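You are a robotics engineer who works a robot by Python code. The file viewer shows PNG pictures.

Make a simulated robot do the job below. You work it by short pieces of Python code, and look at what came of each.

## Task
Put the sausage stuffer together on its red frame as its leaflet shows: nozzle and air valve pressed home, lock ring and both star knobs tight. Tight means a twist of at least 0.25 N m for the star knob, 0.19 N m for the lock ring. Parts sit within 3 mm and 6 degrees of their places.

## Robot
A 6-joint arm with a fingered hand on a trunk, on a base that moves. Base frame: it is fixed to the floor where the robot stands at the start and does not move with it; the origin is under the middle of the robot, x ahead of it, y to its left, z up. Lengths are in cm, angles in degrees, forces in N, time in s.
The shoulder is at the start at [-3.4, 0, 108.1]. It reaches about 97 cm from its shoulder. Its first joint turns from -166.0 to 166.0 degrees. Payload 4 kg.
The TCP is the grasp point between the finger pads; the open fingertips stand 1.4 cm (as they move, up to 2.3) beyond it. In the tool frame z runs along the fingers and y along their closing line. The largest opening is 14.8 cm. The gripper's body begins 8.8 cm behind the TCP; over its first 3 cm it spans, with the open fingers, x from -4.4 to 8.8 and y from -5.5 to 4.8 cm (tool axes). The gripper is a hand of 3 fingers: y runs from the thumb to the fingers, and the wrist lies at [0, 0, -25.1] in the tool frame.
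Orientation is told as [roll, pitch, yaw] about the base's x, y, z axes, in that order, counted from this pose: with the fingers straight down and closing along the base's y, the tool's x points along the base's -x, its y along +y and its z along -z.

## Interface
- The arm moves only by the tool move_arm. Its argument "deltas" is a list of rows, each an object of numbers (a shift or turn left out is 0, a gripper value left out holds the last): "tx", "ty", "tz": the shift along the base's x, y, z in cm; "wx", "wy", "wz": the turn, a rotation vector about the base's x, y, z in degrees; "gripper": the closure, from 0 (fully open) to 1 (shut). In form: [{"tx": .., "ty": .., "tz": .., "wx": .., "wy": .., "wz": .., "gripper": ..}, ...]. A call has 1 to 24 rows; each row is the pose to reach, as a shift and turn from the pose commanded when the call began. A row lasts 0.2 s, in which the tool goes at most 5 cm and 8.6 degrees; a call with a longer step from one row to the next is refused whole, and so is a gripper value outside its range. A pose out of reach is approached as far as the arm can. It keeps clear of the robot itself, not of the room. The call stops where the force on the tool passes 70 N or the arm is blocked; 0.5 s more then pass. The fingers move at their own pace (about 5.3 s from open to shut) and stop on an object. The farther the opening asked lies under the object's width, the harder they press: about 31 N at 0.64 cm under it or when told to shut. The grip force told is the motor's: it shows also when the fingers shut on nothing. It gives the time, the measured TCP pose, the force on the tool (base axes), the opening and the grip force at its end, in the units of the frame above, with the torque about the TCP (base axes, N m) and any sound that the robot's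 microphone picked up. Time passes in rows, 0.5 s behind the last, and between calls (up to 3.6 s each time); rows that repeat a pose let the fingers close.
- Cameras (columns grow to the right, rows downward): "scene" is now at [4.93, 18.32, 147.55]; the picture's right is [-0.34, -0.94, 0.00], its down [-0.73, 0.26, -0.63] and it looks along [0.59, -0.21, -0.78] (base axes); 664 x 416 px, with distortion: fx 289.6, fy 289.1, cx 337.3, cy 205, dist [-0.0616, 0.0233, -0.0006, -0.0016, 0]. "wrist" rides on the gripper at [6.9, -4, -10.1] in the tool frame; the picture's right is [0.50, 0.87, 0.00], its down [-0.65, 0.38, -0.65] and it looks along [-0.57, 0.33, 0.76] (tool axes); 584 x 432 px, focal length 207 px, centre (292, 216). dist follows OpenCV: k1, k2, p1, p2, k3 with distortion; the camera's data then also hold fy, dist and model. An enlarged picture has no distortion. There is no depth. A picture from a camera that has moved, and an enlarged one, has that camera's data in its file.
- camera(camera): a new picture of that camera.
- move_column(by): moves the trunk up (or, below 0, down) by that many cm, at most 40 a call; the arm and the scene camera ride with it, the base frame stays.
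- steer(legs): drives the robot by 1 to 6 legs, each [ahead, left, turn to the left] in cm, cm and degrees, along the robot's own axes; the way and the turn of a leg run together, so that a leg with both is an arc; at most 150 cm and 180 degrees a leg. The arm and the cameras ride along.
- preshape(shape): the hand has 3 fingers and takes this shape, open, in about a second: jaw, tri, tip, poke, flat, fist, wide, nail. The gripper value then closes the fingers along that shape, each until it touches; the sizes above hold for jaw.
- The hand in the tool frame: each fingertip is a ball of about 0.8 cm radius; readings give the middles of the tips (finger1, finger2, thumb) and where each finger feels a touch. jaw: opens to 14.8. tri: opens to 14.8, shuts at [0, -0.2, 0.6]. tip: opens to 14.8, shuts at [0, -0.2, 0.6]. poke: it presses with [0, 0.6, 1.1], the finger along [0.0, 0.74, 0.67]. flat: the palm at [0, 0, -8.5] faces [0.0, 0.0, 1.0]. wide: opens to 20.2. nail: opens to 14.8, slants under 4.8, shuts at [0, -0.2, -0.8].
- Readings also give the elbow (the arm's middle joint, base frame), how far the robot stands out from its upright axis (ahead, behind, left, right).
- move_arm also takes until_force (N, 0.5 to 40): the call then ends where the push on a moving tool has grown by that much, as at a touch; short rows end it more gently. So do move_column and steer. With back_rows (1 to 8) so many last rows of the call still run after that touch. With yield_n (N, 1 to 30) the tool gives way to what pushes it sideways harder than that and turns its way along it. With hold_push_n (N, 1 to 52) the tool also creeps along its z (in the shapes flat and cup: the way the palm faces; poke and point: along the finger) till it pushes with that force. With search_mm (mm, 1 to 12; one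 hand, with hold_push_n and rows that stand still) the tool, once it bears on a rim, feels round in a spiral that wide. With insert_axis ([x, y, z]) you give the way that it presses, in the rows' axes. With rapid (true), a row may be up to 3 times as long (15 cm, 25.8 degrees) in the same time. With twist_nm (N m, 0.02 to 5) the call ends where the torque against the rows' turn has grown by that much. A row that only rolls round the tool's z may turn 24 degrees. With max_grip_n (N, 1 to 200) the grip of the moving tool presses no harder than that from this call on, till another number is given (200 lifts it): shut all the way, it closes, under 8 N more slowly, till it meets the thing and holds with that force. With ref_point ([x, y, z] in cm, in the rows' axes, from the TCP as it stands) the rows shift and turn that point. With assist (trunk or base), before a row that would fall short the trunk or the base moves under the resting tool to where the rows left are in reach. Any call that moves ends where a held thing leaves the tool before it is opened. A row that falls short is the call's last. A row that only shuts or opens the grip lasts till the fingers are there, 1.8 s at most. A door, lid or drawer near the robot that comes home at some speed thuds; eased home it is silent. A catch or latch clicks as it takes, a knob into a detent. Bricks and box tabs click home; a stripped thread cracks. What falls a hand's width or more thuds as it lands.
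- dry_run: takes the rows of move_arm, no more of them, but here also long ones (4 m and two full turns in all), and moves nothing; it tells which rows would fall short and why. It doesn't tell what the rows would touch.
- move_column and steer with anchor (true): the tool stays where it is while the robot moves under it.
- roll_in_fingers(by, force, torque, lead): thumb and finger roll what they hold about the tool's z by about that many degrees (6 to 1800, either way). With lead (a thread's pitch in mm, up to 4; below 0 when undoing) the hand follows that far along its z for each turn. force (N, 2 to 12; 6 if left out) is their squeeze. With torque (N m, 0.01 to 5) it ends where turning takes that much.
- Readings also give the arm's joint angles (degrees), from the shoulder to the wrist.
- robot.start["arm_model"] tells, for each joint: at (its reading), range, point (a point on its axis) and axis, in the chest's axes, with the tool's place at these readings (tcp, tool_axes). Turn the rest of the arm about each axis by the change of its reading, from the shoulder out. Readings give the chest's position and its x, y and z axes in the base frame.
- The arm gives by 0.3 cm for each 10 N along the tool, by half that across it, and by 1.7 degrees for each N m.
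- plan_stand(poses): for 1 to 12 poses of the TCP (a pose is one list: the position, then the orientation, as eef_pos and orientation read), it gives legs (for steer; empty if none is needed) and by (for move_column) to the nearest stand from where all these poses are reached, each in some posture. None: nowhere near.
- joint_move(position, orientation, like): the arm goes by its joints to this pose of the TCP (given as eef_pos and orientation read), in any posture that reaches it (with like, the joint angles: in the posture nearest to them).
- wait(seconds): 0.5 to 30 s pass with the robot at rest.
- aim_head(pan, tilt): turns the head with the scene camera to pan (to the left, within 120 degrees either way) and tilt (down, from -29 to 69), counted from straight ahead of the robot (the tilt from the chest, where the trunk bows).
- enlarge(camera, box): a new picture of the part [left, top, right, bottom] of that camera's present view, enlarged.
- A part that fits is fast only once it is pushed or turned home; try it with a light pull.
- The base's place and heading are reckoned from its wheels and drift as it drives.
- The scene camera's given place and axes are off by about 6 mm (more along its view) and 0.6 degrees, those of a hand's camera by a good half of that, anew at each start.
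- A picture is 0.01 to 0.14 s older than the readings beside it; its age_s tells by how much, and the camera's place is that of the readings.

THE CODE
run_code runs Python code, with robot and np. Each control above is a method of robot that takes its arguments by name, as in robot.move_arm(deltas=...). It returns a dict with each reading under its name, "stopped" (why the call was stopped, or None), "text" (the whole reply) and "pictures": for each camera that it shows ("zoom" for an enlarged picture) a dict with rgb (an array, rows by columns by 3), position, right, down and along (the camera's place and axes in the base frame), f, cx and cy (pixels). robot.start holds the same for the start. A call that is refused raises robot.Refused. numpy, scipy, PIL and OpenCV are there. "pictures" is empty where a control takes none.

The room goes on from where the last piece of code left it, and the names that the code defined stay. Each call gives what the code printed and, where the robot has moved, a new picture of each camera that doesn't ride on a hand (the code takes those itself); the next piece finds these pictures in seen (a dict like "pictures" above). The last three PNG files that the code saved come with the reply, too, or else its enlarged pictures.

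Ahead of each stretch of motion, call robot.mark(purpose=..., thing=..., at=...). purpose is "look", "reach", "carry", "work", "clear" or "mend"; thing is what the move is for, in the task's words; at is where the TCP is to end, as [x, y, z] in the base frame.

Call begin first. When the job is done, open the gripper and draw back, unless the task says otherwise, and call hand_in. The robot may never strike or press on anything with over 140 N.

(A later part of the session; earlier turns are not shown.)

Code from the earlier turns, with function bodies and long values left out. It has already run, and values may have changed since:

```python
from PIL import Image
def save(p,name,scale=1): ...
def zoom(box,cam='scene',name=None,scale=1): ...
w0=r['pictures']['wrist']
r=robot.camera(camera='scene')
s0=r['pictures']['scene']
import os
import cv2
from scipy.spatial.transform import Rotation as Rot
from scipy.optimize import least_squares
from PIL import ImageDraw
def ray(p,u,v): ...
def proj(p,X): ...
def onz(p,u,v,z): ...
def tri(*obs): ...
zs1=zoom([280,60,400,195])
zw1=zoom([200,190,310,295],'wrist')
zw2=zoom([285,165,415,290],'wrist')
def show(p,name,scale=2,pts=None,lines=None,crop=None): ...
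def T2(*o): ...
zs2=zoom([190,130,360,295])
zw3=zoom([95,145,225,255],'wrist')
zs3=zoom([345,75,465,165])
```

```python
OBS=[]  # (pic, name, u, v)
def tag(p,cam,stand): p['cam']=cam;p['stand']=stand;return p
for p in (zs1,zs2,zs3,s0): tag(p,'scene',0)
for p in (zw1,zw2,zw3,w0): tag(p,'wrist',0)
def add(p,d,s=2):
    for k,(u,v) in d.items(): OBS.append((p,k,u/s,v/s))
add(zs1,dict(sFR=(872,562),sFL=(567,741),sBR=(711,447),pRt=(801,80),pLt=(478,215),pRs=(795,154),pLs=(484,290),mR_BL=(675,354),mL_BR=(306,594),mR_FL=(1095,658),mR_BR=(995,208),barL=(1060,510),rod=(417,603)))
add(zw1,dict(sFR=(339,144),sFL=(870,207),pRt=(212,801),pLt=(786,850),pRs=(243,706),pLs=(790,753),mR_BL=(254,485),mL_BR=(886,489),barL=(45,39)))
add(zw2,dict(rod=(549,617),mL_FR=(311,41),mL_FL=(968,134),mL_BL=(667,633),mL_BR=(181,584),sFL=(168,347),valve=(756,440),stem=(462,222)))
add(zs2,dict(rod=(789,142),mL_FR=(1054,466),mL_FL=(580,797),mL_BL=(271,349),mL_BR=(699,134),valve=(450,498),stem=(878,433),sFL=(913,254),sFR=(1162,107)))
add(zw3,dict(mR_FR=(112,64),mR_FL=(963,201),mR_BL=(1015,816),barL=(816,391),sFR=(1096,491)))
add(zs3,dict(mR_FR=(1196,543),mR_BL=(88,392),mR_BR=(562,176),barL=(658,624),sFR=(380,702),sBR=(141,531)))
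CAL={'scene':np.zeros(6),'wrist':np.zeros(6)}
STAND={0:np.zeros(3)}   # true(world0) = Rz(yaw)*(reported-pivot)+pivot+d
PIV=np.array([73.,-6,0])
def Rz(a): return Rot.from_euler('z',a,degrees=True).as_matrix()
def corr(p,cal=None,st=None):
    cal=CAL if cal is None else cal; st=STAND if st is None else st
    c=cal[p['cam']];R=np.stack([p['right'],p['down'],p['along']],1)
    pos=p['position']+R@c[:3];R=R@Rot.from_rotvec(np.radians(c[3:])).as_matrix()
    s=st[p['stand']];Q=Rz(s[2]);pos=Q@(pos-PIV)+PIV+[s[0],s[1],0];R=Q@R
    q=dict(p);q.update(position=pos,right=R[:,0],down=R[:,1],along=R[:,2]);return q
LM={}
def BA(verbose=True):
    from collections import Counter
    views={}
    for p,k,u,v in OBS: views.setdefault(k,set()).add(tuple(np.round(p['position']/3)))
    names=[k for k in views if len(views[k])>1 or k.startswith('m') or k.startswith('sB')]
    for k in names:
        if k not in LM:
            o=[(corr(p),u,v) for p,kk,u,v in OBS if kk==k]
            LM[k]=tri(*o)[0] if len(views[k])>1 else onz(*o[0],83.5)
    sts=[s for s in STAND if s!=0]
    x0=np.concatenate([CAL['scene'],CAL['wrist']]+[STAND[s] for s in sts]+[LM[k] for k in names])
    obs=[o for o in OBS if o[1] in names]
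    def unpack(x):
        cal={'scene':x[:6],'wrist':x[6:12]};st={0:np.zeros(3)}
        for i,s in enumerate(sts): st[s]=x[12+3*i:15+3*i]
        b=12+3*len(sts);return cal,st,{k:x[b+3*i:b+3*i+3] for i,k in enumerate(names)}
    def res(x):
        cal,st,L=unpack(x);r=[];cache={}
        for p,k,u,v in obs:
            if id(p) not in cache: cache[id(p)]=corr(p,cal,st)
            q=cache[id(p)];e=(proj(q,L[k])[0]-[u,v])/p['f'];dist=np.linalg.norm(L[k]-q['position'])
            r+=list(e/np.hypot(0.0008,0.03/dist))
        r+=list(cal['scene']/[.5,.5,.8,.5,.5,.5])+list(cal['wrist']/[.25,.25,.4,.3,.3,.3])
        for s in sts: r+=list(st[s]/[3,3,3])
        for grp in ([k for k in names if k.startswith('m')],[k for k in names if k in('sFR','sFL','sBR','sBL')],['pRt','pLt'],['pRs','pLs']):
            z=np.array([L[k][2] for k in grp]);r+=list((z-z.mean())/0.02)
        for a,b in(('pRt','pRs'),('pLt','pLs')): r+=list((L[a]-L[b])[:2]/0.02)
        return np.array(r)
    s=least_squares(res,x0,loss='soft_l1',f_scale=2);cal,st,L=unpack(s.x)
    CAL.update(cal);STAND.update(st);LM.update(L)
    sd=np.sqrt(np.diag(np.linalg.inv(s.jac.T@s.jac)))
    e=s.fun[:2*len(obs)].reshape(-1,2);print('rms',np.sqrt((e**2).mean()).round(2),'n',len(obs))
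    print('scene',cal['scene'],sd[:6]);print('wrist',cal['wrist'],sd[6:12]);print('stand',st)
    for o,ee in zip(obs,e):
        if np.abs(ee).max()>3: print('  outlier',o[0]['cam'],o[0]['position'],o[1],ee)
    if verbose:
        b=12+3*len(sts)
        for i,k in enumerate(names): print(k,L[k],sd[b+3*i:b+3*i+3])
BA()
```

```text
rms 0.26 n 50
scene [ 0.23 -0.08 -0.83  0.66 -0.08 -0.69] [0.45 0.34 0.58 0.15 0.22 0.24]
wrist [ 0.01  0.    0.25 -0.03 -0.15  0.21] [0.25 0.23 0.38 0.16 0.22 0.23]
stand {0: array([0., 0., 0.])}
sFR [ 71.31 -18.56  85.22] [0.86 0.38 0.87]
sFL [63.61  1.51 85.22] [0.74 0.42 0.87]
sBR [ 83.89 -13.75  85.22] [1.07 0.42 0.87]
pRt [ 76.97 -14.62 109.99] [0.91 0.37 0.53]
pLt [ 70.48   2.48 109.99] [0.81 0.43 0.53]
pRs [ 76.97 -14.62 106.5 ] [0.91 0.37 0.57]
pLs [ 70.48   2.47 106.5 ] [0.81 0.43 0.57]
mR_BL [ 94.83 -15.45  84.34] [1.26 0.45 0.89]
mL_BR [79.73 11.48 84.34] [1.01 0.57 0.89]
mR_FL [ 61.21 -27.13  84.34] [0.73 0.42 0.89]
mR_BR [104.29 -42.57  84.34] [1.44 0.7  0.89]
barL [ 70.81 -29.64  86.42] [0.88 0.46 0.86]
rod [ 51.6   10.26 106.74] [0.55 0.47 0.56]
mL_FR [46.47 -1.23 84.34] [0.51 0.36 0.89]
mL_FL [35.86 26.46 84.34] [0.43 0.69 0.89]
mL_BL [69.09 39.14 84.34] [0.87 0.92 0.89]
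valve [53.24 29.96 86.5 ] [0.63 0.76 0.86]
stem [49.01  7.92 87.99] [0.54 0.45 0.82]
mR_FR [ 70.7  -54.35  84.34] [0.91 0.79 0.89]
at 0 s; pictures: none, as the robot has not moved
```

```python
def Z(p,u,v,z,s=2): return onz(corr(p),u/s,v/s,z)
def above(p,u,v,xy,s=2):
    o,d=ray(corr(p),u/s,v/s);t=(np.array(xy[:2])-o[:2])@d[:2]/(d[:2]@d[:2]);return o+t*d
def circ(c,r,ax=(0,0,1),n=60,a0=0,a1=360):
    ax=np.array(ax,float);ax/=np.linalg.norm(ax);e1=np.array([1.,0,0]) if abs(ax[2])>0.9 else np.array([0,0,1.]);e1=e1-ax*(e1@ax);e1/=np.linalg.norm(e1);e2=np.cross(ax,e1)
    t=np.radians(np.linspace(a0,a1,n));return np.array(c)+r*(np.outer(np.cos(t),e1)+np.outer(np.sin(t),e2))
def fitcirc(obs,x0,z=None,r=None,s=2):
    O=[(corr(p),pts) for p,pts in obs]
    def res(x):
        zz=x[2] if z is None else z;rr=x[3] if r is None else r
        return [np.linalg.norm(onz(q,u/s,v/s,zz)[:2]-x[:2])-rr for q,pts in O for u,v in pts]+[1e-4*(x[2]-x0[2]),1e-4*(x[3]-x0[3])]
    o=least_squares(res,x0);x=o.x
    if z is not None:x[2]=z
    if r is not None:x[3]=r
    return x,float(np.abs(o.fun).max().round(3))
zm=LM['mL_FR'][2]
print('cyl rim',fitcirc([(zs2,[(386,152),(475,214),(628,112),(535,55),(420,199),(590,176)]),(zw2,[(400,743),(548,654),(658,715),(520,801)])],[65,22,102,6]))
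print('cradle rim',fitcirc([(zs1,[(521,524),(645,442),(771,520),(640,602)]),(zw1,[(427,340),(597,471),(753,368),(480,262)])],[73,-6,89,7]))
print('cradle floor',fitcirc([(zs1,[(645,469),(560,495),(740,498),(540,523)]),(zw1,[(605,439),(480,392),(720,394)])],[73,-6,88,6.5]))
print('piston top',fitcirc([(zs2,[(721,428),(929,415),(826,504),(840,341)]),(zw2,[(341,268),(590,255),(455,364),(475,168)])],[51,10,87,6]))
print('outlet mouth',tri((corr(zs2),560/2,412/2),(corr(zw2),615/2,447/2)))
print('notch',tri((corr(zs1),690/2,601/2),(corr(zw1),657/2,250/2)),tri((corr(zs1),757/2,562/2),(corr(zw1),539/2,238/2)))
b0=Z(zs3,506,533,zm);print('block corner',b0,above(zs3,514,491,b0))
zb=above(zs3,514,491,b0)[2]
print('block',[Z(zs3,*a,zb) for a in[(514,491),(428,433),(782,354)]])
fl=Z(zs3,693,346,zb+0.3);print('flange',fl,'top',above(zs3,747,100,fl),'dia',np.linalg.norm(Z(zs3,653,343,zb+.3)-Z(zs3,733,349,zb+.3)))
zt=above(zs3,747,100,fl)[2];print('tip dia',np.linalg.norm(Z(zs3,724,100,zt)-Z(zs3,770,102,zt)),'root',np.linalg.norm(Z(zs3,667,341,zb+.3)-Z(zs3,721,346,zb+.3)))
h=Z(zs3,507,443,zb);print('hub',h,above(zs3,517,362,h),np.linalg.norm(Z(zs3,474,440,zb)-Z(zs3,541,446,zb)))
rg=Z(zs3,982,540,zm);rt=above(zs3,995,497,rg);print('ring',rg,rt,np.linalg.norm(Z(zs3,929,493,rt[2])-Z(zs3,1060,505,rt[2])),np.linalg.norm(Z(zs3,965,496,rt[2])-Z(zs3,1025,499,rt[2])))
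zb2=LM['barL'][2];print('bar',[Z(zs3,*a,zb2) for a in[(658,624),(790,517),(911,418),(584,628),(672,672),(978,417),(893,379)]])
print('wheels',Z(s0,820,735,5),Z(s0,710,780,5),'legs',Z(s0,836,507,0),Z(s0,855,490,0),Z(s0,560,742,0),Z(s0,596,716,0),'edge',Z(s0,520,607,zm-.1),Z(s0,972,274,zm-.1))
print('wheels w',Z(w0,770,125,3),Z(w0,680,62,3))
```

```text
cyl rim (array([65.68, 22.31, 99.13,  6.04]), 0.179)
cradle rim (array([73.51, -6.13, 89.68,  6.63]), 0.179)
cradle floor (array([73.37, -6.21, 88.48,  5.99]), 0.06)
piston top (array([51.6 , 10.19, 87.06,  5.59]), 0.041)
outlet mouth (array([56.83, 23.67, 86.92]), [0.05, 0.05])
notch (array([66.89, -6.21, 89.28]), [0.2, 0.2]) (array([ 68.51, -10.47,  89.37]), [0.2, 0.2])
block corner [ 80.21 -28.15  84.34] [ 80.2  -28.17  86.36]
block [array([ 80.2 , -28.17,  86.36]), array([ 84.89, -26.56,  86.36]), array([ 85.32, -43.13,  86.36])]
flange [ 86.65 -39.56  86.66] top [ 86.68 -39.51  97.46] dia 3.3390173552779854
tip dia 1.7758129639222455 root 2.2549243685900247
hub [ 83.23 -29.32  86.36] [ 83.3  -29.2   90.07] 2.7094607428141297
ring [ 73.65 -46.22  84.34] [ 73.69 -46.17  86.38] 5.1020832070437105 2.358280567805092
bar [array([ 70.8 , -29.65,  86.42]), array([ 75.1 , -37.72,  86.42]), array([ 79.44, -45.8 ,  86.42]), array([ 71.48, -26.89,  86.42]), array([ 68.12, -28.83,  86.42]), array([ 78.62, -48.46,  86.42]), array([ 82.13, -46.56,  86.42])]
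wheels [ 16.09 -21.12   5.  ] [16.15  5.14  5.  ] legs [ 68.9  -55.26   0.  ] [ 72.17 -63.58   0.  ] [34.74 34.29  0.  ] [37.45 25.14  0.  ] edge [32.37 26.51 84.24] [ 66.78 -61.26  84.24]
wheels w [ 7.97 26.94  3.  ] [ 9.97 -1.45  3.  ]
at 0 s; pictures: none, as the robot has not moved
```

```python
zh=tag(zoom([440,0,640,145]),'scene',0);show(zh,'a.png',1.6)
zr=tag(zoom([385,80,460,140]),'scene',0);show(zr,'b.png',2)
zl=tag(zoom([240,250,285,295],'wrist'),'wrist',0);show(zl,'c.png',4,crop=(150,100,440,330))
```

```text
at 0 s; pictures: a.png, b.png, c.png
```

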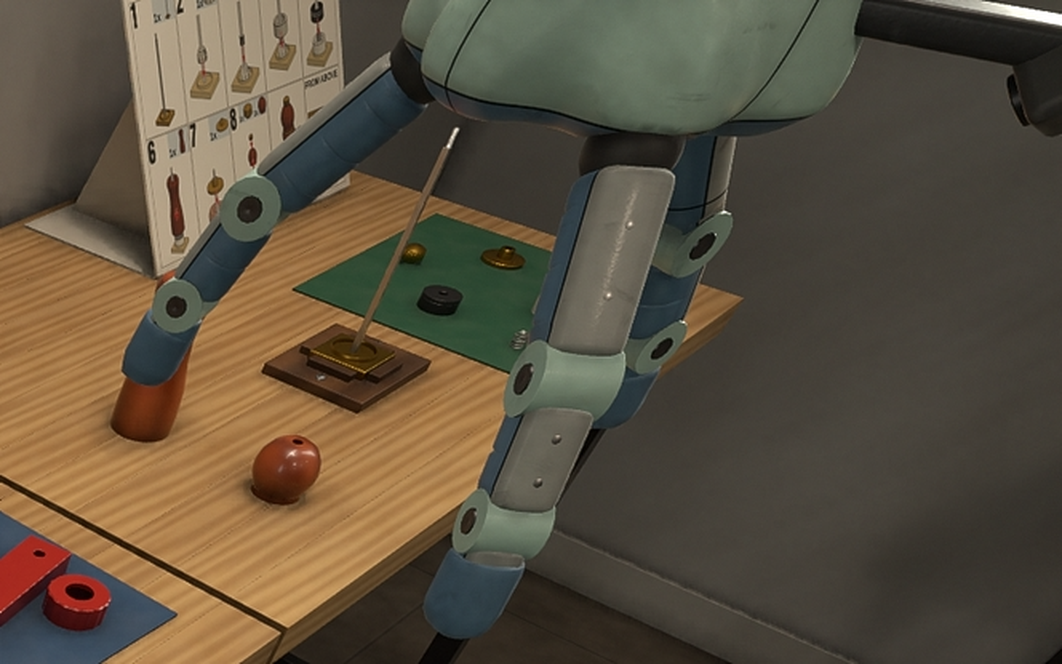

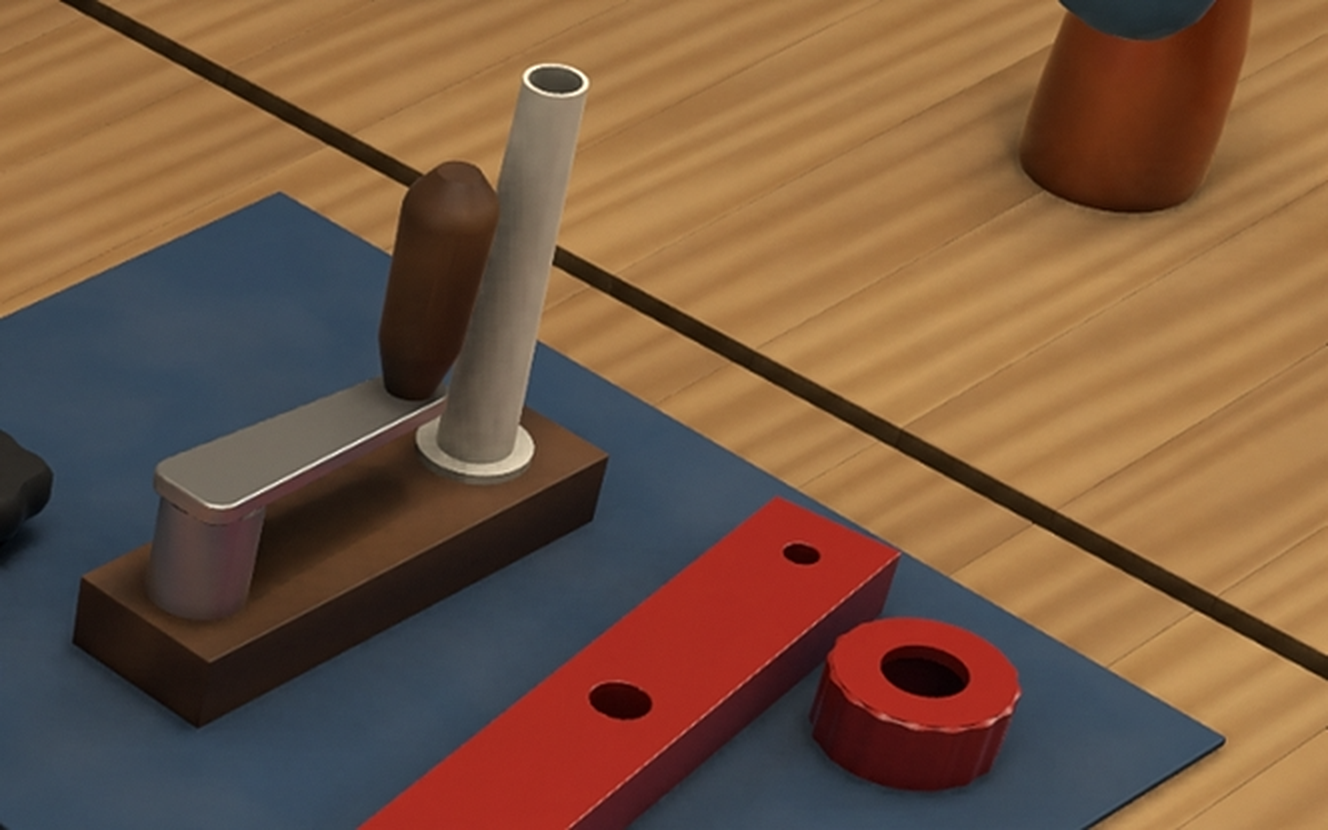

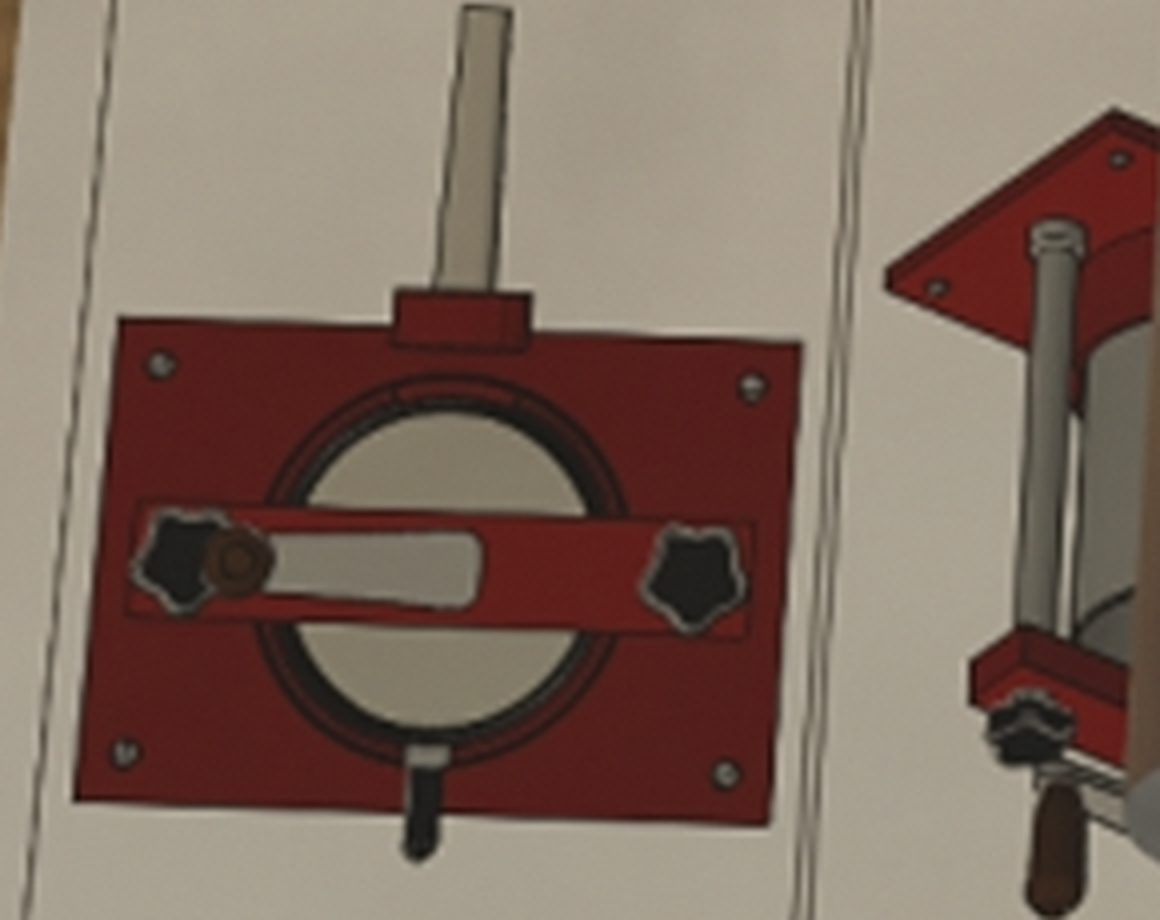

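```python
H=cv2.getPerspectiveTransform(np.float32([(161,365),(752,386),(725,773),(123,752)]),np.float32([(-6.73,-10.75),(-6.73,10.75),(6.73,10.75),(6.73,-10.75)]))
for k,q in dict(ringF=(462,291),ringB=(460,350),ringR=(394,318),ringL=(531,322),tip=(486,7),handle=(419,860),crankH=(237,562),crankEnd=(482,572),cA=(455,531),cB=(452,609),knobL=(693,578),knobLe=(690,634),barE=(752,580),barF=(600,517),barB=(596,632),cylIn=(450,411),cylOut=(451,395),crOut=(453,373)).items():
    print(k,cv2.perspectiveTransform(np.float32([[q]]),H)[0,0])
TH=np.degrees(np.arctan2(*(lambda d:(d[0],-d[1]))(LM['pRt']-LM['pLt'])));print('table yaw',TH)
R0=np.diag([-1.,1,-1])
def ori2R(o): return Rot.from_euler('xyz',o,degrees=True).as_matrix()@R0
def R2ori(R): return Rot.from_matrix(R@R0.T).as_euler('xyz',degrees=True)
def Rzy(z,y):
    z=np.array(z,float);z/=np.linalg.norm(z);y=np.array(y,float);y=y-z*(y@z);y/=np.linalg.norm(y);return np.stack([np.cross(y,z),y,z],1)
def P(p,R): return [float(a) for a in list(p)+list(R2ori(R))]
def Rd(yaw): return Rz(yaw)@R0
n=np.array([np.cos(np.radians(TH)),np.sin(np.radians(TH)),0]);l=np.array([-n[1],n[0],0]);up=np.array([0,0,1.])
F=(LM['pRt']+LM['pLt'])/2;F[2]=0
Rh=Rzy(n,np.cross(n,up));print(Rh,R2ori(Rh))
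Rh2=Rh@Rz(30)
poses=dict(cyl=P([65.7,22.3,95],Rd(0)),cylup=P([65.7,22.3,105],Rd(0)),cylF=P(F+up*122,Rd(30)),noz=P([86.6,-39.5,93],Rd(0)),nozup=P([86.6,-39.5,102],Rd(0)),h0=P(F-n*23+up*91,Rh2),h1=P(F-n*9+up*91,Rh2),ring=P([73.6,-46.2,86],Rd(0)),valve=P([53.2,30,86.5],Rd(0)),pist=P(F+up*126,Rd(0)),knob=P([89.5,-25.7,87],Rd(0)))
for ks in (['cyl','cylup','cylF'],['noz','nozup','h0','h1','ring'],['valve','pist','knob'],list(poses)):
    r=robot.plan_stand(poses=[poses[k] for k in ks]);print(ks,r['text'])
```

```text
ringF [-9.73 -0.06]
ringB [-7.64  0.04]
ringR [-8.69 -2.45]
ringL [-8.72  2.54]
tip [-20.02  -0.06]
handle [10.04  0.11]
crankH [ 0.07 -7.33]
crankEnd [0.11 1.5 ]
cA [-1.28  0.41]
cB [1.43 0.54]
knobL [0.07 9.11]
knobLe [2.01 9.15]
barE [ 0.06 11.24]
barF [-1.94  5.6 ]
barB [2.05 5.77]
cylIn [-5.47 -0.13]
cylOut [-6.04 -0.15]
crOut [-6.81 -0.14]
table yaw 20.767934639682696
solution.py:74: UserWarning: Gimbal lock detected. Setting third angle to zero since it is not possible to uniquely determine all angles.
[[-0.    0.35  0.94]
 [ 0.   -0.94  0.35]
 [ 1.    0.    0.  ]] [159.23  90.     0.  ]
['cyl', 'cylup', 'cylF'] legs: [[37.5, -15.0, 0.0]]
by: 0.0
['noz', 'nozup', 'h0', 'h1', 'ring'] legs: [[37.5, -45.0, 0.0], [0.0, 0.0, 15.0]]
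by: 0.0
['valve', 'pist', 'knob'] legs: [[37.5, -15.0, 0.0]]
by: 0.0
['cyl', 'cylup', 'cylF', 'noz', 'nozup', 'h0', 'h1', 'ring', 'valve', 'pist', 'knob'] legs: None
by: None
at 0 s; pictures: scene
```

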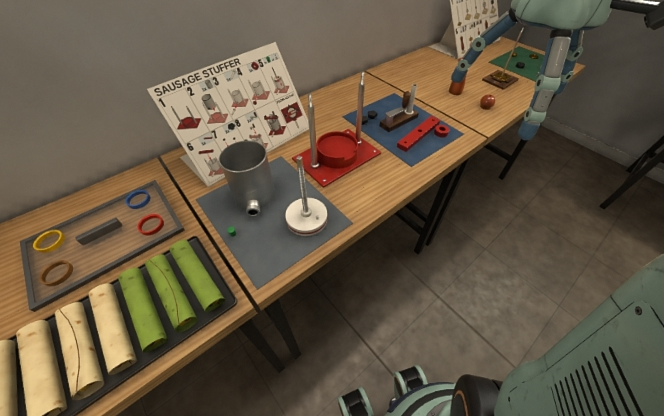

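```python
import warnings;warnings.filterwarnings('ignore')
tgt=F-45*n+3*l
d=tgt[:2]-np.array([-0.29,-0.1]);v=(Rz(-TH/2)[:2,:2]@d)/np.sinc(np.radians(TH/2)/np.pi);print(tgt,v)
end=tgt+Rz(TH)@np.array([30.5,-16.5,128.6])
robot.mark(purpose='reach',thing='cylinder',at=[float(a) for a in end])
r=robot.steer(legs=[[float(v[0]),float(v[1]),float(TH)]]);print(r['text']);last=r
```

```text
[ 30.58 -19.22   0.  ] [ 27.07 -24.51]
t: 3.1
eef_pos: [64.79, -24.3, 128.51]
orientation: [0.0, 0.1, 20.5]
contact_force: [0.0, 0.2, -0.4]
ft_torque: [-0.01, 0.02, 0.02]
grip_width: 14.79
finger_force: 0.0
shape: jaw
fingertips: [[7.1, 4.14, 0.62], [-7.09, 4.09, 0.53], [0.01, -8.24, 0.56]]
joint angles: [32.9, -8.4, 0.0, 83.0, 5.2, 97.3, -121.9]
elbow: [31.58, -17.79, 145.37]
trunk travel left (down, up): [-23.4, 8.3]
robot x, y, heading: [30.39, -19.49, 20.4]
stands out: [38.6, 29.9, 35.3, 26.0]
chest position: [24.67, -21.62, 108.62]
chest axes: [[0.9239, 0.3453, -0.1645], [-0.3501, 0.9367, 0.0002], [0.1542, 0.0574, 0.9864]]
head pan, tilt: [-19.7, 51.3]
at 3 s; pictures: scene
```

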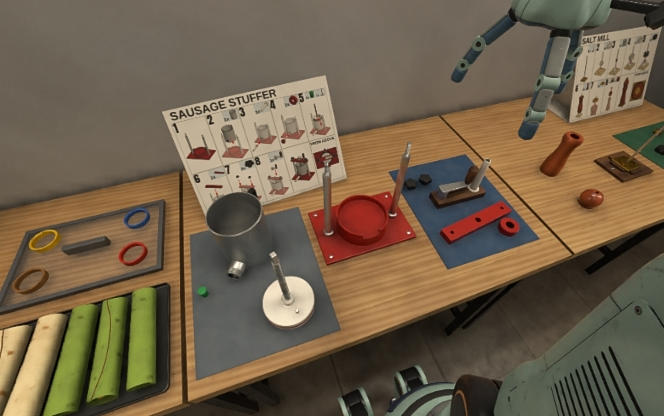

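```python
STAND[1]=np.zeros(3);CUR=1
def pic(cam): return tag(robot.camera(camera=cam)['pictures'][cam],cam,CUR)
def zoomat(p,X,half=3.0,minpx=None):
    q=corr(p);c=proj(q,X)[0];dep=(np.array(X)-q['position'])@q['along']
    Hh,W=p['rgb'].shape[:2]
    if dep<3 or not(2<c[0]<W-2 and 2<c[1]<Hh-2): return None
    h=min(max(half*p['f']/dep,Hh/12),Hh/2)
    box=[max(0,c[0]-h),max(0,c[1]-h),min(W,c[0]+h),min(Hh,c[1]+h)]
    return tag(zoom(box,p['cam']),p['cam'],CUR)
def patch(p,X,e1,e2,half,res=0.05):
    q=corr(p);k=int(round(half/res));g=np.arange(-k,k+1)*res;A,B=np.meshgrid(g,g)
    uv=proj(q,X+A.reshape(-1,1)*e1+B.reshape(-1,1)*e2)-0.5
    img=p['rgb'];sc=p['f']/((X-q['position'])@q['along'])*res
    if sc>1.2: img=cv2.GaussianBlur(img,(0,0),sc*0.5)
    return cv2.remap(img,uv[:,0].reshape(A.shape).astype(np.float32),uv[:,1].reshape(A.shape).astype(np.float32),cv2.INTER_LINEAR)
TPL={}
def mktpl(k,p,X,e1,e2,half): TPL[k]=(patch(p,X,e1,e2,half),e1,e2,half)
def match(k,z,search=2.0):
    t,e1,e2,half=TPL[k];im=patch(z,LM[k],e1,e2,half+search)
    f=lambda a:cv2.GaussianBlur(a.astype(np.float32),(0,0),1.0)
    m=cv2.matchTemplate(f(im),f(t),cv2.TM_CCOEFF_NORMED);_,mx,_,(i,j)=cv2.minMaxLoc(m)
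    if not(0<i<m.shape[1]-1 and 0<j<m.shape[0]-1): return None,0
    sub=lambda a,b,c:0.5*(a-c)/(a-2*b+c)
    c=(m.shape[0]-1)/2;du=(i+sub(*m[j,i-1:i+2])-c)*0.05;dv=(j+sub(*m[j-1:j+2,i])-c)*0.05
    return proj(corr(z),LM[k]+du*e1+dv*e2)[0],mx
def light(z): return {k:v for k,v in z.items() if k!='rgb'}
def register(p,search=2.0,thr=0.88,names=None):
    got=[]
    for k in (names or TPL):
        z=zoomat(p,LM[k],TPL[k][3]+search+0.5)
        if z is None: continue
        uv,mx=match(k,z,search)
        if mx>thr: OBS.append((light(z),k,*uv));got.append(k)
    print(p['cam'],'matched',got)
for k,p in dict(sFR=zs1,sFL=zs1,sBR=zs1,mR_BL=zs1,mR_BR=zs1,mR_FL=zs1,mR_FR=zs3,mL_FR=zs2,mL_FL=zs2,mL_BL=zs2,mL_BR=zs2).items():
    u,v=[(o[2],o[3]) for o in OBS if o[0] is p and o[1]==k][0]
    mktpl(k,p,onz(corr(p),u,v,LM[k][2]),n,l,0.7 if k[0]=='s' else 1.2)
lf=[tri((corr(s0),a[0]/2,a[1]/2),(corr(w0),b[0]/2,b[1]/2)) for a,b in[((295,178),(706,680)),((552,85),(482,676)),((617,260),(497,510))]];print(lf)
TL,TR,BR=[a[0] for a in lf];e1=(TR-TL)/np.linalg.norm(TR-TL);e2=BR-TR;e2-=e1*(e2@e1);e2/=np.linalg.norm(e2)
s1=pic('scene');w1=pic('wrist')
register(s1,3);register(w1,3);BA(False)
for i,(fa,fb) in enumerate([(0.06,0.14),(0.45,0.14),(0.83,0.2),(0.88,0.62),(0.06,0.6)]):
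    X=TL+(TR-TL)*fa+(BR-TR)*fb;z=zoomat(s1,X,4);k='L%d'%i;LM[k]=X;mktpl(k,z,X,e1,e2,2.0);OBS.append((light(z),k,*proj(corr(z),X)[0]))
register(w1,2,names=['L%d'%i for i in range(5)])
for k in ['L%d'%i for i in range(5)]:
    for z in (zs1,zs2,zw1):
        uv,mx=match(k,z)
        if mx>0.88: OBS.append((z,k,*uv));print(k,mx)
BA()
show(w1,'a.png',1.5)
```

```text
[(array([ 86.44,  41.75, 110.4 ]), [0.01, 0.01]), (array([104.02,   4.36, 110.72]), [0.16, 0.16]), (array([94.03, -1.65, 82.17]), [0.28, 0.28])]
scene matched ['sFR', 'sFL', 'sBR', 'mR_BL', 'mR_BR', 'mR_FL', 'mR_FR', 'mL_FR', 'mL_FL', 'mL_BL', 'mL_BR']
wrist matched ['mR_BL', 'mR_FL', 'mL_FR', 'mL_FL', 'mL_BR']
rms 0.41 n 66
scene [ 0.17 -0.13 -0.67  0.64  0.07 -0.72] [0.43 0.33 0.54 0.06 0.18 0.22]
wrist [ 0.01 -0.01  0.2   0.03 -0.15  0.14] [0.25 0.23 0.37 0.09 0.18 0.21]
stand {0: array([0., 0., 0.]), 1: array([-0.2 ,  0.28,  0.21])}
wrist matched ['L1', 'L2', 'L3']
L2 0.982361376285553
L3 0.9734134078025818
L3 0.9628185033798218
L4 0.9786143898963928
rms 0.39 n 77
scene [ 0.18 -0.11 -0.69  0.65  0.04 -0.69] [0.43 0.33 0.54 0.06 0.18 0.21]
wrist [ 0.01 -0.01  0.21  0.03 -0.16  0.15] [0.25 0.23 0.37 0.09 0.18 0.21]
stand {0: array([0., 0., 0.]), 1: array([-0.18,  0.26,  0.21])}
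sFR [ 71.12 -18.6   85.36] [0.78 0.36 0.82]
sFL [63.41  1.4  85.36] [0.67 0.4  0.82]
sBR [ 83.65 -13.82  85.36] [0.95 0.4  0.82]
pRt [ 76.79 -14.65 110.04] [0.85 0.36 0.5 ]
pLt [ 70.3    2.4  110.04] [0.76 0.42 0.5 ]
pRs [ 76.79 -14.65 106.56] [0.85 0.36 0.54]
pLs [ 70.3    2.39 106.56] [0.76 0.42 0.54]
mR_BL [ 94.5  -15.5   84.49] [1.1  0.43 0.83]
mL_BR [79.49 11.32 84.49] [0.89 0.53 0.83]
mR_FL [ 61.07 -27.16  84.49] [0.64 0.38 0.83]
mR_BR [103.99 -42.57  84.49] [1.26 0.63 0.83]
barL [ 70.64 -29.67  86.56] [0.79 0.42 0.82]
rod [ 51.5   10.17 106.78] [0.51 0.45 0.54]
mL_FR [46.36 -1.34 84.49] [0.45 0.34 0.83]
mL_FL [35.78 26.28 84.5 ] [0.38 0.65 0.83]
mL_BL [68.86 38.86 84.49] [0.77 0.86 0.83]
valve [53.08 29.75 86.63] [0.56 0.71 0.81]
stem [48.9   7.81 88.08] [0.49 0.43 0.79]
mR_FR [ 70.54 -54.32  84.49] [0.8  0.7  0.83]
L1 [ 92.46  23.87 106.93] [1.08 0.71 0.54]
L2 [ 98.65   9.43 105.23] [1.16 0.57 0.56]
L3 [93.91  4.95 94.5 ] [1.09 0.51 0.7 ]
L4 [79.54 34.54 95.37] [0.93 0.82 0.71]
at 3 s; pictures: a.png
```

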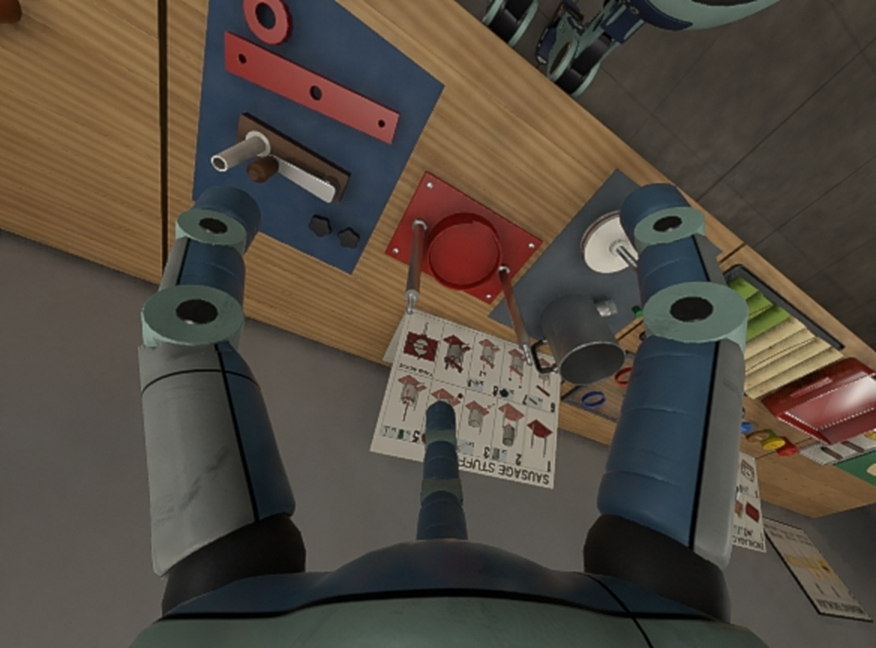

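```python
from scipy import ndimage as ndi
LM['sBL']=LM['sFL']+LM['sBR']-LM['sFR']
def screw(k,z,search):
    im=patch(z,LM[k],n,l,search+0.7,0.025).astype(float)
    red=(im[...,0]-im[...,1])/(im[...,0]+im[...,1]+15)
    m=ndi.binary_fill_holes(red<0.25);lab,N=ndi.label(m);best=None
    for i in range(1,N+1):
        mm=lab==i;a=mm.sum()*0.025**2
        if 0.35<a<1.0 and not(mm[0].any() or mm[-1].any() or mm[:,0].any() or mm[:,-1].any()):
            j,ii=ndi.center_of_mass(mm);c=(m.shape[0]-1)/2
            best=proj(corr(z),LM[k]+(ii-c)*0.025*n+(j-c)*0.025*l)[0]
    return best,(1 if best is not None else 0)
SC=['sFR','sFL','sBR','sBL']
def register(p,search=1.0,thr=0.88,names=None):
    got=[]
    for k in (names or list(TPL)+['sBL']):
        z=zoomat(p,LM[k],(0.7 if k in SC else TPL[k][3])+search+1)
        if z is None: continue
        uv,mx=screw(k,z,search) if k in SC else match(k,z,search)
        if mx>thr: OBS.append((light(z),k,*uv));got.append(k)
    print(p['cam'],'matched',got)
register(w1,names=SC)
OBS[:]=[o for o in OBS if not(o[0]['cam']=='scene' and o[0]['stand']==1 and o[1] in SC)];register(s1,names=SC)
w1R=tag(zoom([130,0,280,170],'wrist'),'wrist',1);w1F=tag(zoom([250,110,370,250],'wrist'),'wrist',1)
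s1F=tag(zoom([300,135,420,270]),'scene',1);s1L=tag(zoom([190,185,320,335]),'scene',1);s1R=tag(zoom([400,150,525,250]),'scene',1)
w1C=tag(zoom([345,185,425,265],'wrist'),'wrist',1)
show(w1F,'a.png');show(s1F,'b.png');show(w1R,'c.png')
# ---- motion helpers (world0 frame -> reported base frame)
def toB(p,R=None):
    s=STAND[CUR];Q=Rz(-s[2]);pb=Q@(np.array(p,float)-PIV-[s[0],s[1],0])+PIV
    return pb if R is None else (pb,Q@R)
def now(r=None):
    r=r or last;s=STAND[CUR];Q=Rz(s[2]);return Q@(np.array(r['eef_pos'])-PIV)+PIV+[s[0],s[1],0],Q@ori2R(r['orientation'])
def rv(R): return np.degrees(Rot.from_matrix(R).as_rotvec())
def Rv(v): return Rot.from_rotvec(np.radians(v)).as_matrix()
def rows_of(poses,base=None):
    p0,Rr=toB(*(base or now()));out=[]
    for q in poses:
        p,R=toB(q[0],q[1]);d=p-p0;w=rv(R@Rr.T)
        row=dict(tx=d[0],ty=d[1],tz=d[2],wx=w[0],wy=w[1],wz=w[2])
        if len(q)>2 and q[2] is not None: row['gripper']=q[2]
        out.append({k:float(v) for k,v in row.items()})
    return out
def path(wps,v=4.0,w=7.5,blend=4.0,start=None,g=None,ease=True):
    W=[start or now()]+[(np.array(a[0],float),a[1]) for a in wps];Ps=[];Qs=[]
    for (pa,Ra),(pb,Rb) in zip(W[:-1],W[1:]):
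        dw=rv(Rb@Ra.T);L=max(np.linalg.norm(pb-pa),np.linalg.norm(dw)*v/w,1e-3);k=max(1,int(round(L/0.05)))
        t=np.arange(k)[:,None]/k;Ps+=list(pa+t*(pb-pa));Qs+=list((Rot.from_rotvec(np.radians(t*dw))*Rot.from_matrix(Ra)).as_quat())
    Ps.append(W[-1][0]);Qs.append(Rot.from_matrix(W[-1][1]).as_quat())
    for i in range(1,len(Qs)):
        if Qs[i]@Qs[i-1]<0: Qs[i]=-Qs[i]
    A=np.hstack([Ps,Qs]);k=min(int(blend/0.05),(len(A)-1)//2)
    if k>0 and len(W)>2:
        E=np.vstack([2*A[0]-A[k:0:-1],A,2*A[-1]-A[-2:-k-2:-1]]);A=ndi.uniform_filter1d(E,2*k+1,axis=0)[k:-k]
    Ltot=(len(A)-1)*0.05;N=1
    while True:
        wt=np.ones(N)
        if ease:
            i=np.arange(N);wt=np.minimum(1,np.minimum((i+1)/2.2,(N-i)/3.0))
        if (Ltot*wt/wt.sum()).max()<=v and (not ease or Ltot*wt[-1]/wt.sum()<=v*0.5): break
        N+=1
    s=np.cumsum(wt)/wt.sum()*(len(A)-1);out=[]
    for x in s:
        a=np.array([np.interp(x,np.arange(len(A)),A[:,j]) for j in range(7)]);out.append((a[:3],Rot.from_quat(a[3:]).as_matrix(),g))
    return out
def brief(r=None):
    r=r or last;p,R=now(r)
    skip=('t:','eef_pos','elbow','trunk travel','robot x','stands out','chest','head pan','shape')
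    print('world',p,'|',' | '.join(x for x in r['text'].split('\n') if not x.startswith(skip)))
CMD=None
def run(poses,base=None,quiet=False,**kw):
    global last,CMD
    while poses:
        k=min(24,len(poses));b=base or now()
        while np.linalg.norm(rv(poses[k-1][1]@b[1].T))>178: k-=1
        last=robot.move_arm(deltas=rows_of(poses[:k],b),**kw);CMD=poses[k-1][:2];base=CMD;poses=poses[k:]
        if last['stopped']: CMD=now();break
    if not quiet or last['stopped']: brief()
    return last
def dry(poses):
    st=max(1,int(np.ceil(len(poses)/24)));print(robot.dry_run(deltas=rows_of(poses[::-1][::st][::-1]))['text'])
def mark(purpose,thing,p): robot.mark(purpose=purpose,thing=thing,at=[float(round(a,1)) for a in toB(p)])
dry(path([([65.5,22.2,108],Rd(21.3))]))
```

```text
wrist matched ['sFR', 'sFL', 'sBR', 'sBL']
scene matched ['sFR', 'sFL', 'sBR', 'sBL']
every row is in reach
fingertips at the last pose, as now bent (base frame): [[57.6, 23.2, 107.4], [70.9, 28.3, 107.5], [68.7, 14.3, 107.5]]
at 3 s; pictures: scene, a.png, b.png, c.png
```

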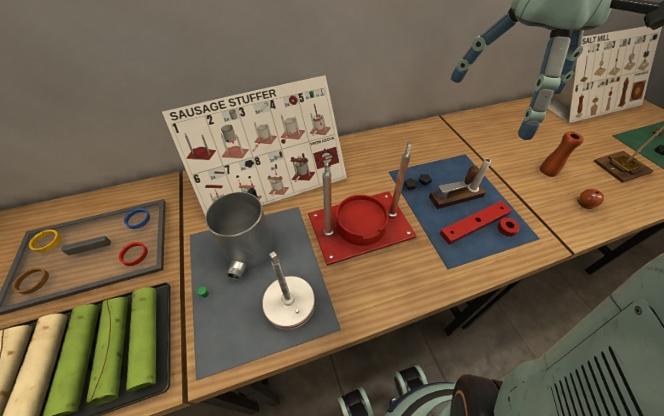

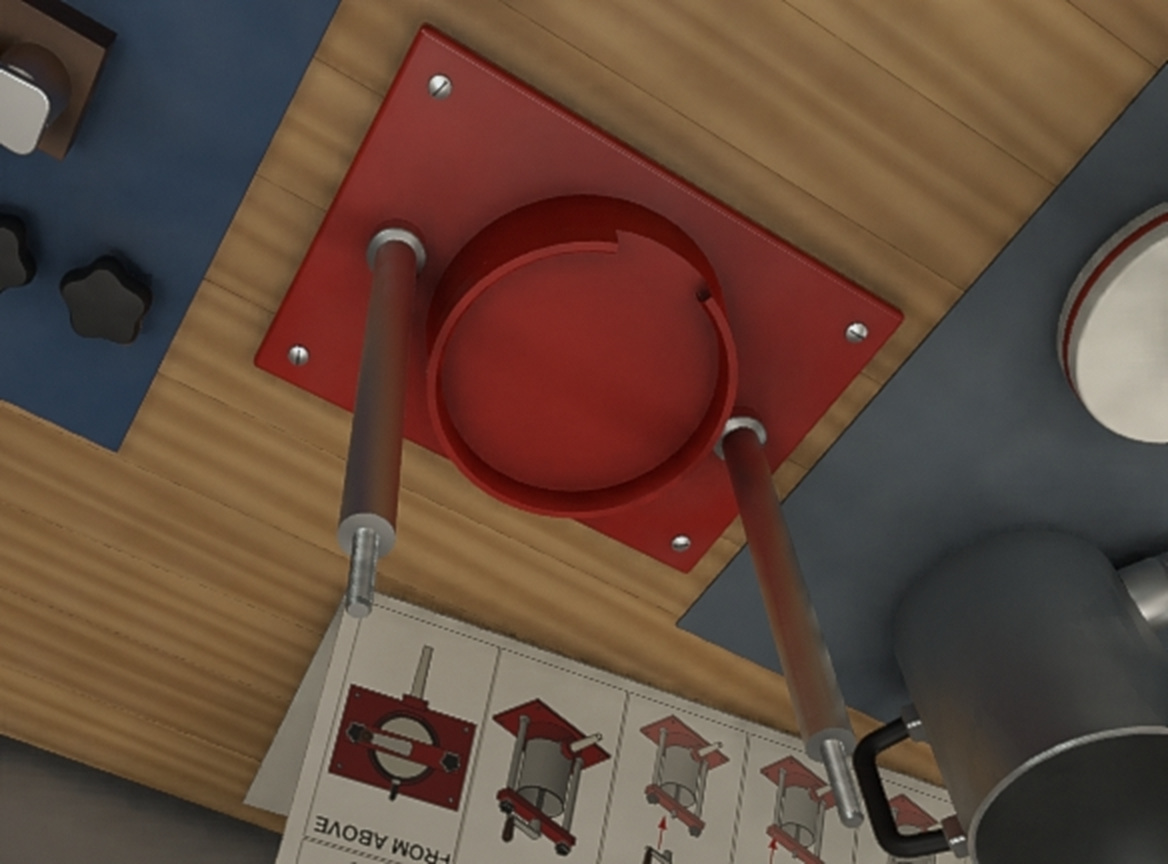

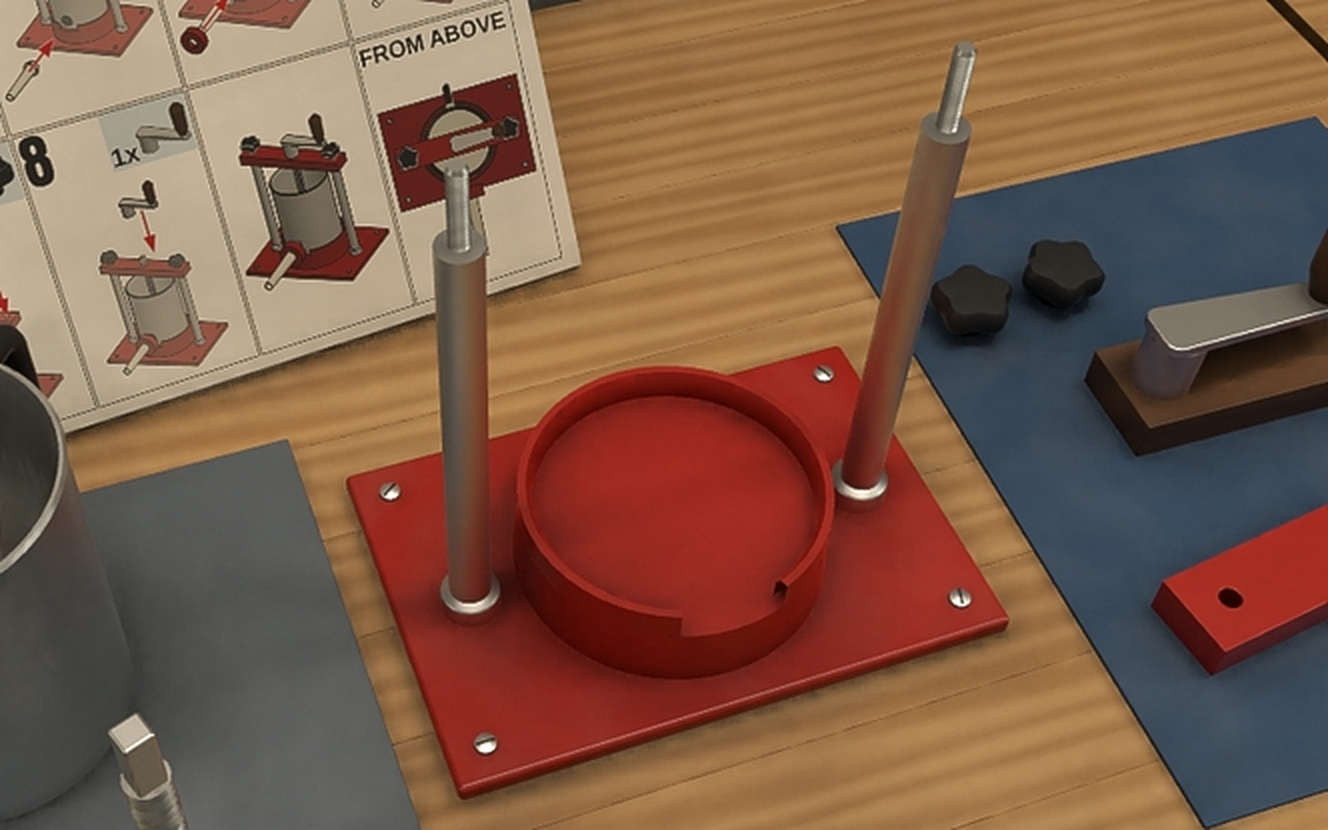

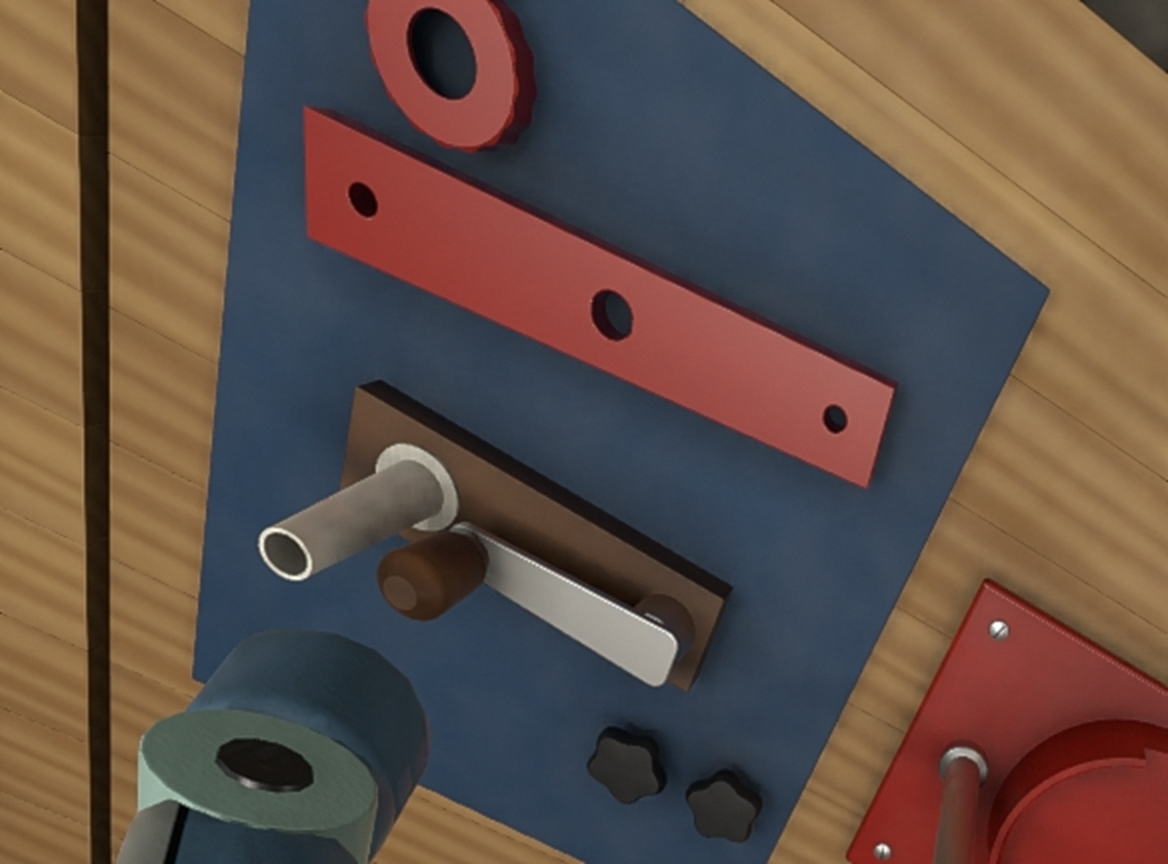

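```python
add(w1F,dict(pRt=(358,605),pRs=(367,535),pLt=(852,819),pLs=(831,747)))
add(s1F,dict(pRt=(964,49),pRs=(947,128),pLt=(456,173),pLs=(460,247),barL=(1230,598),rod=(131,734)))
add(w1R,dict(barL=(835,418),barM=(612,315),barR=(363,199),nozT=(286,553),ringT=(442,53),crT=(400,594)))
add(zs3,dict(barM=(790,517),barR=(911,418),nozT=(747,100),ringT=(995,497)))
A=[65.5,22.2,108]
mark('reach','cylinder',A)
run(path([([65.3,17,119],Rd(21.3)),(A,Rd(21.3))],blend=6,g=0))
w2=pic('wrist');s2=pic('scene');register(w2,2);BA(False);print(LM['sFL'],LM['mL_BR'])
show(w2,'a.png',2)
```

```text
world [ 65.46  22.27 107.97] | orientation: [-0.1, 0.1, 21.1] | contact_force: [-0.5, 0.3, -0.3] | ft_torque: [0.06, 0.02, 0.01] | grip_width: 14.79 | finger_force: 0.0 | fingertips: [[7.1, 4.14, 0.62], [-7.09, 4.09, 0.53], [0.01, -8.24, 0.56]] | joint angles: [-29.9, 23.3, 0.0, 72.7, -4.9, 75.9, -59.7] | joints allow a turn about the tool's z of: [230.0, -110.0]
wrist matched ['mL_BL', 'mL_BR', 'L0', 'L3', 'L4', 'sBL']
rms 0.5 n 108
scene [-0.05 -0.1  -0.94  0.64  0.09 -0.51] [0.26 0.23 0.35 0.05 0.07 0.05]
wrist [-0.04 -0.04  0.16 -0.03 -0.25  0.27] [0.23 0.23 0.36 0.05 0.05 0.05]
stand {0: array([0., 0., 0.]), 1: array([0.13, 0.06, 0.23])}
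[63.76  1.44 85.08] [80.13 11.4  84.06]
at 7 s; pictures: scene, a.png
```

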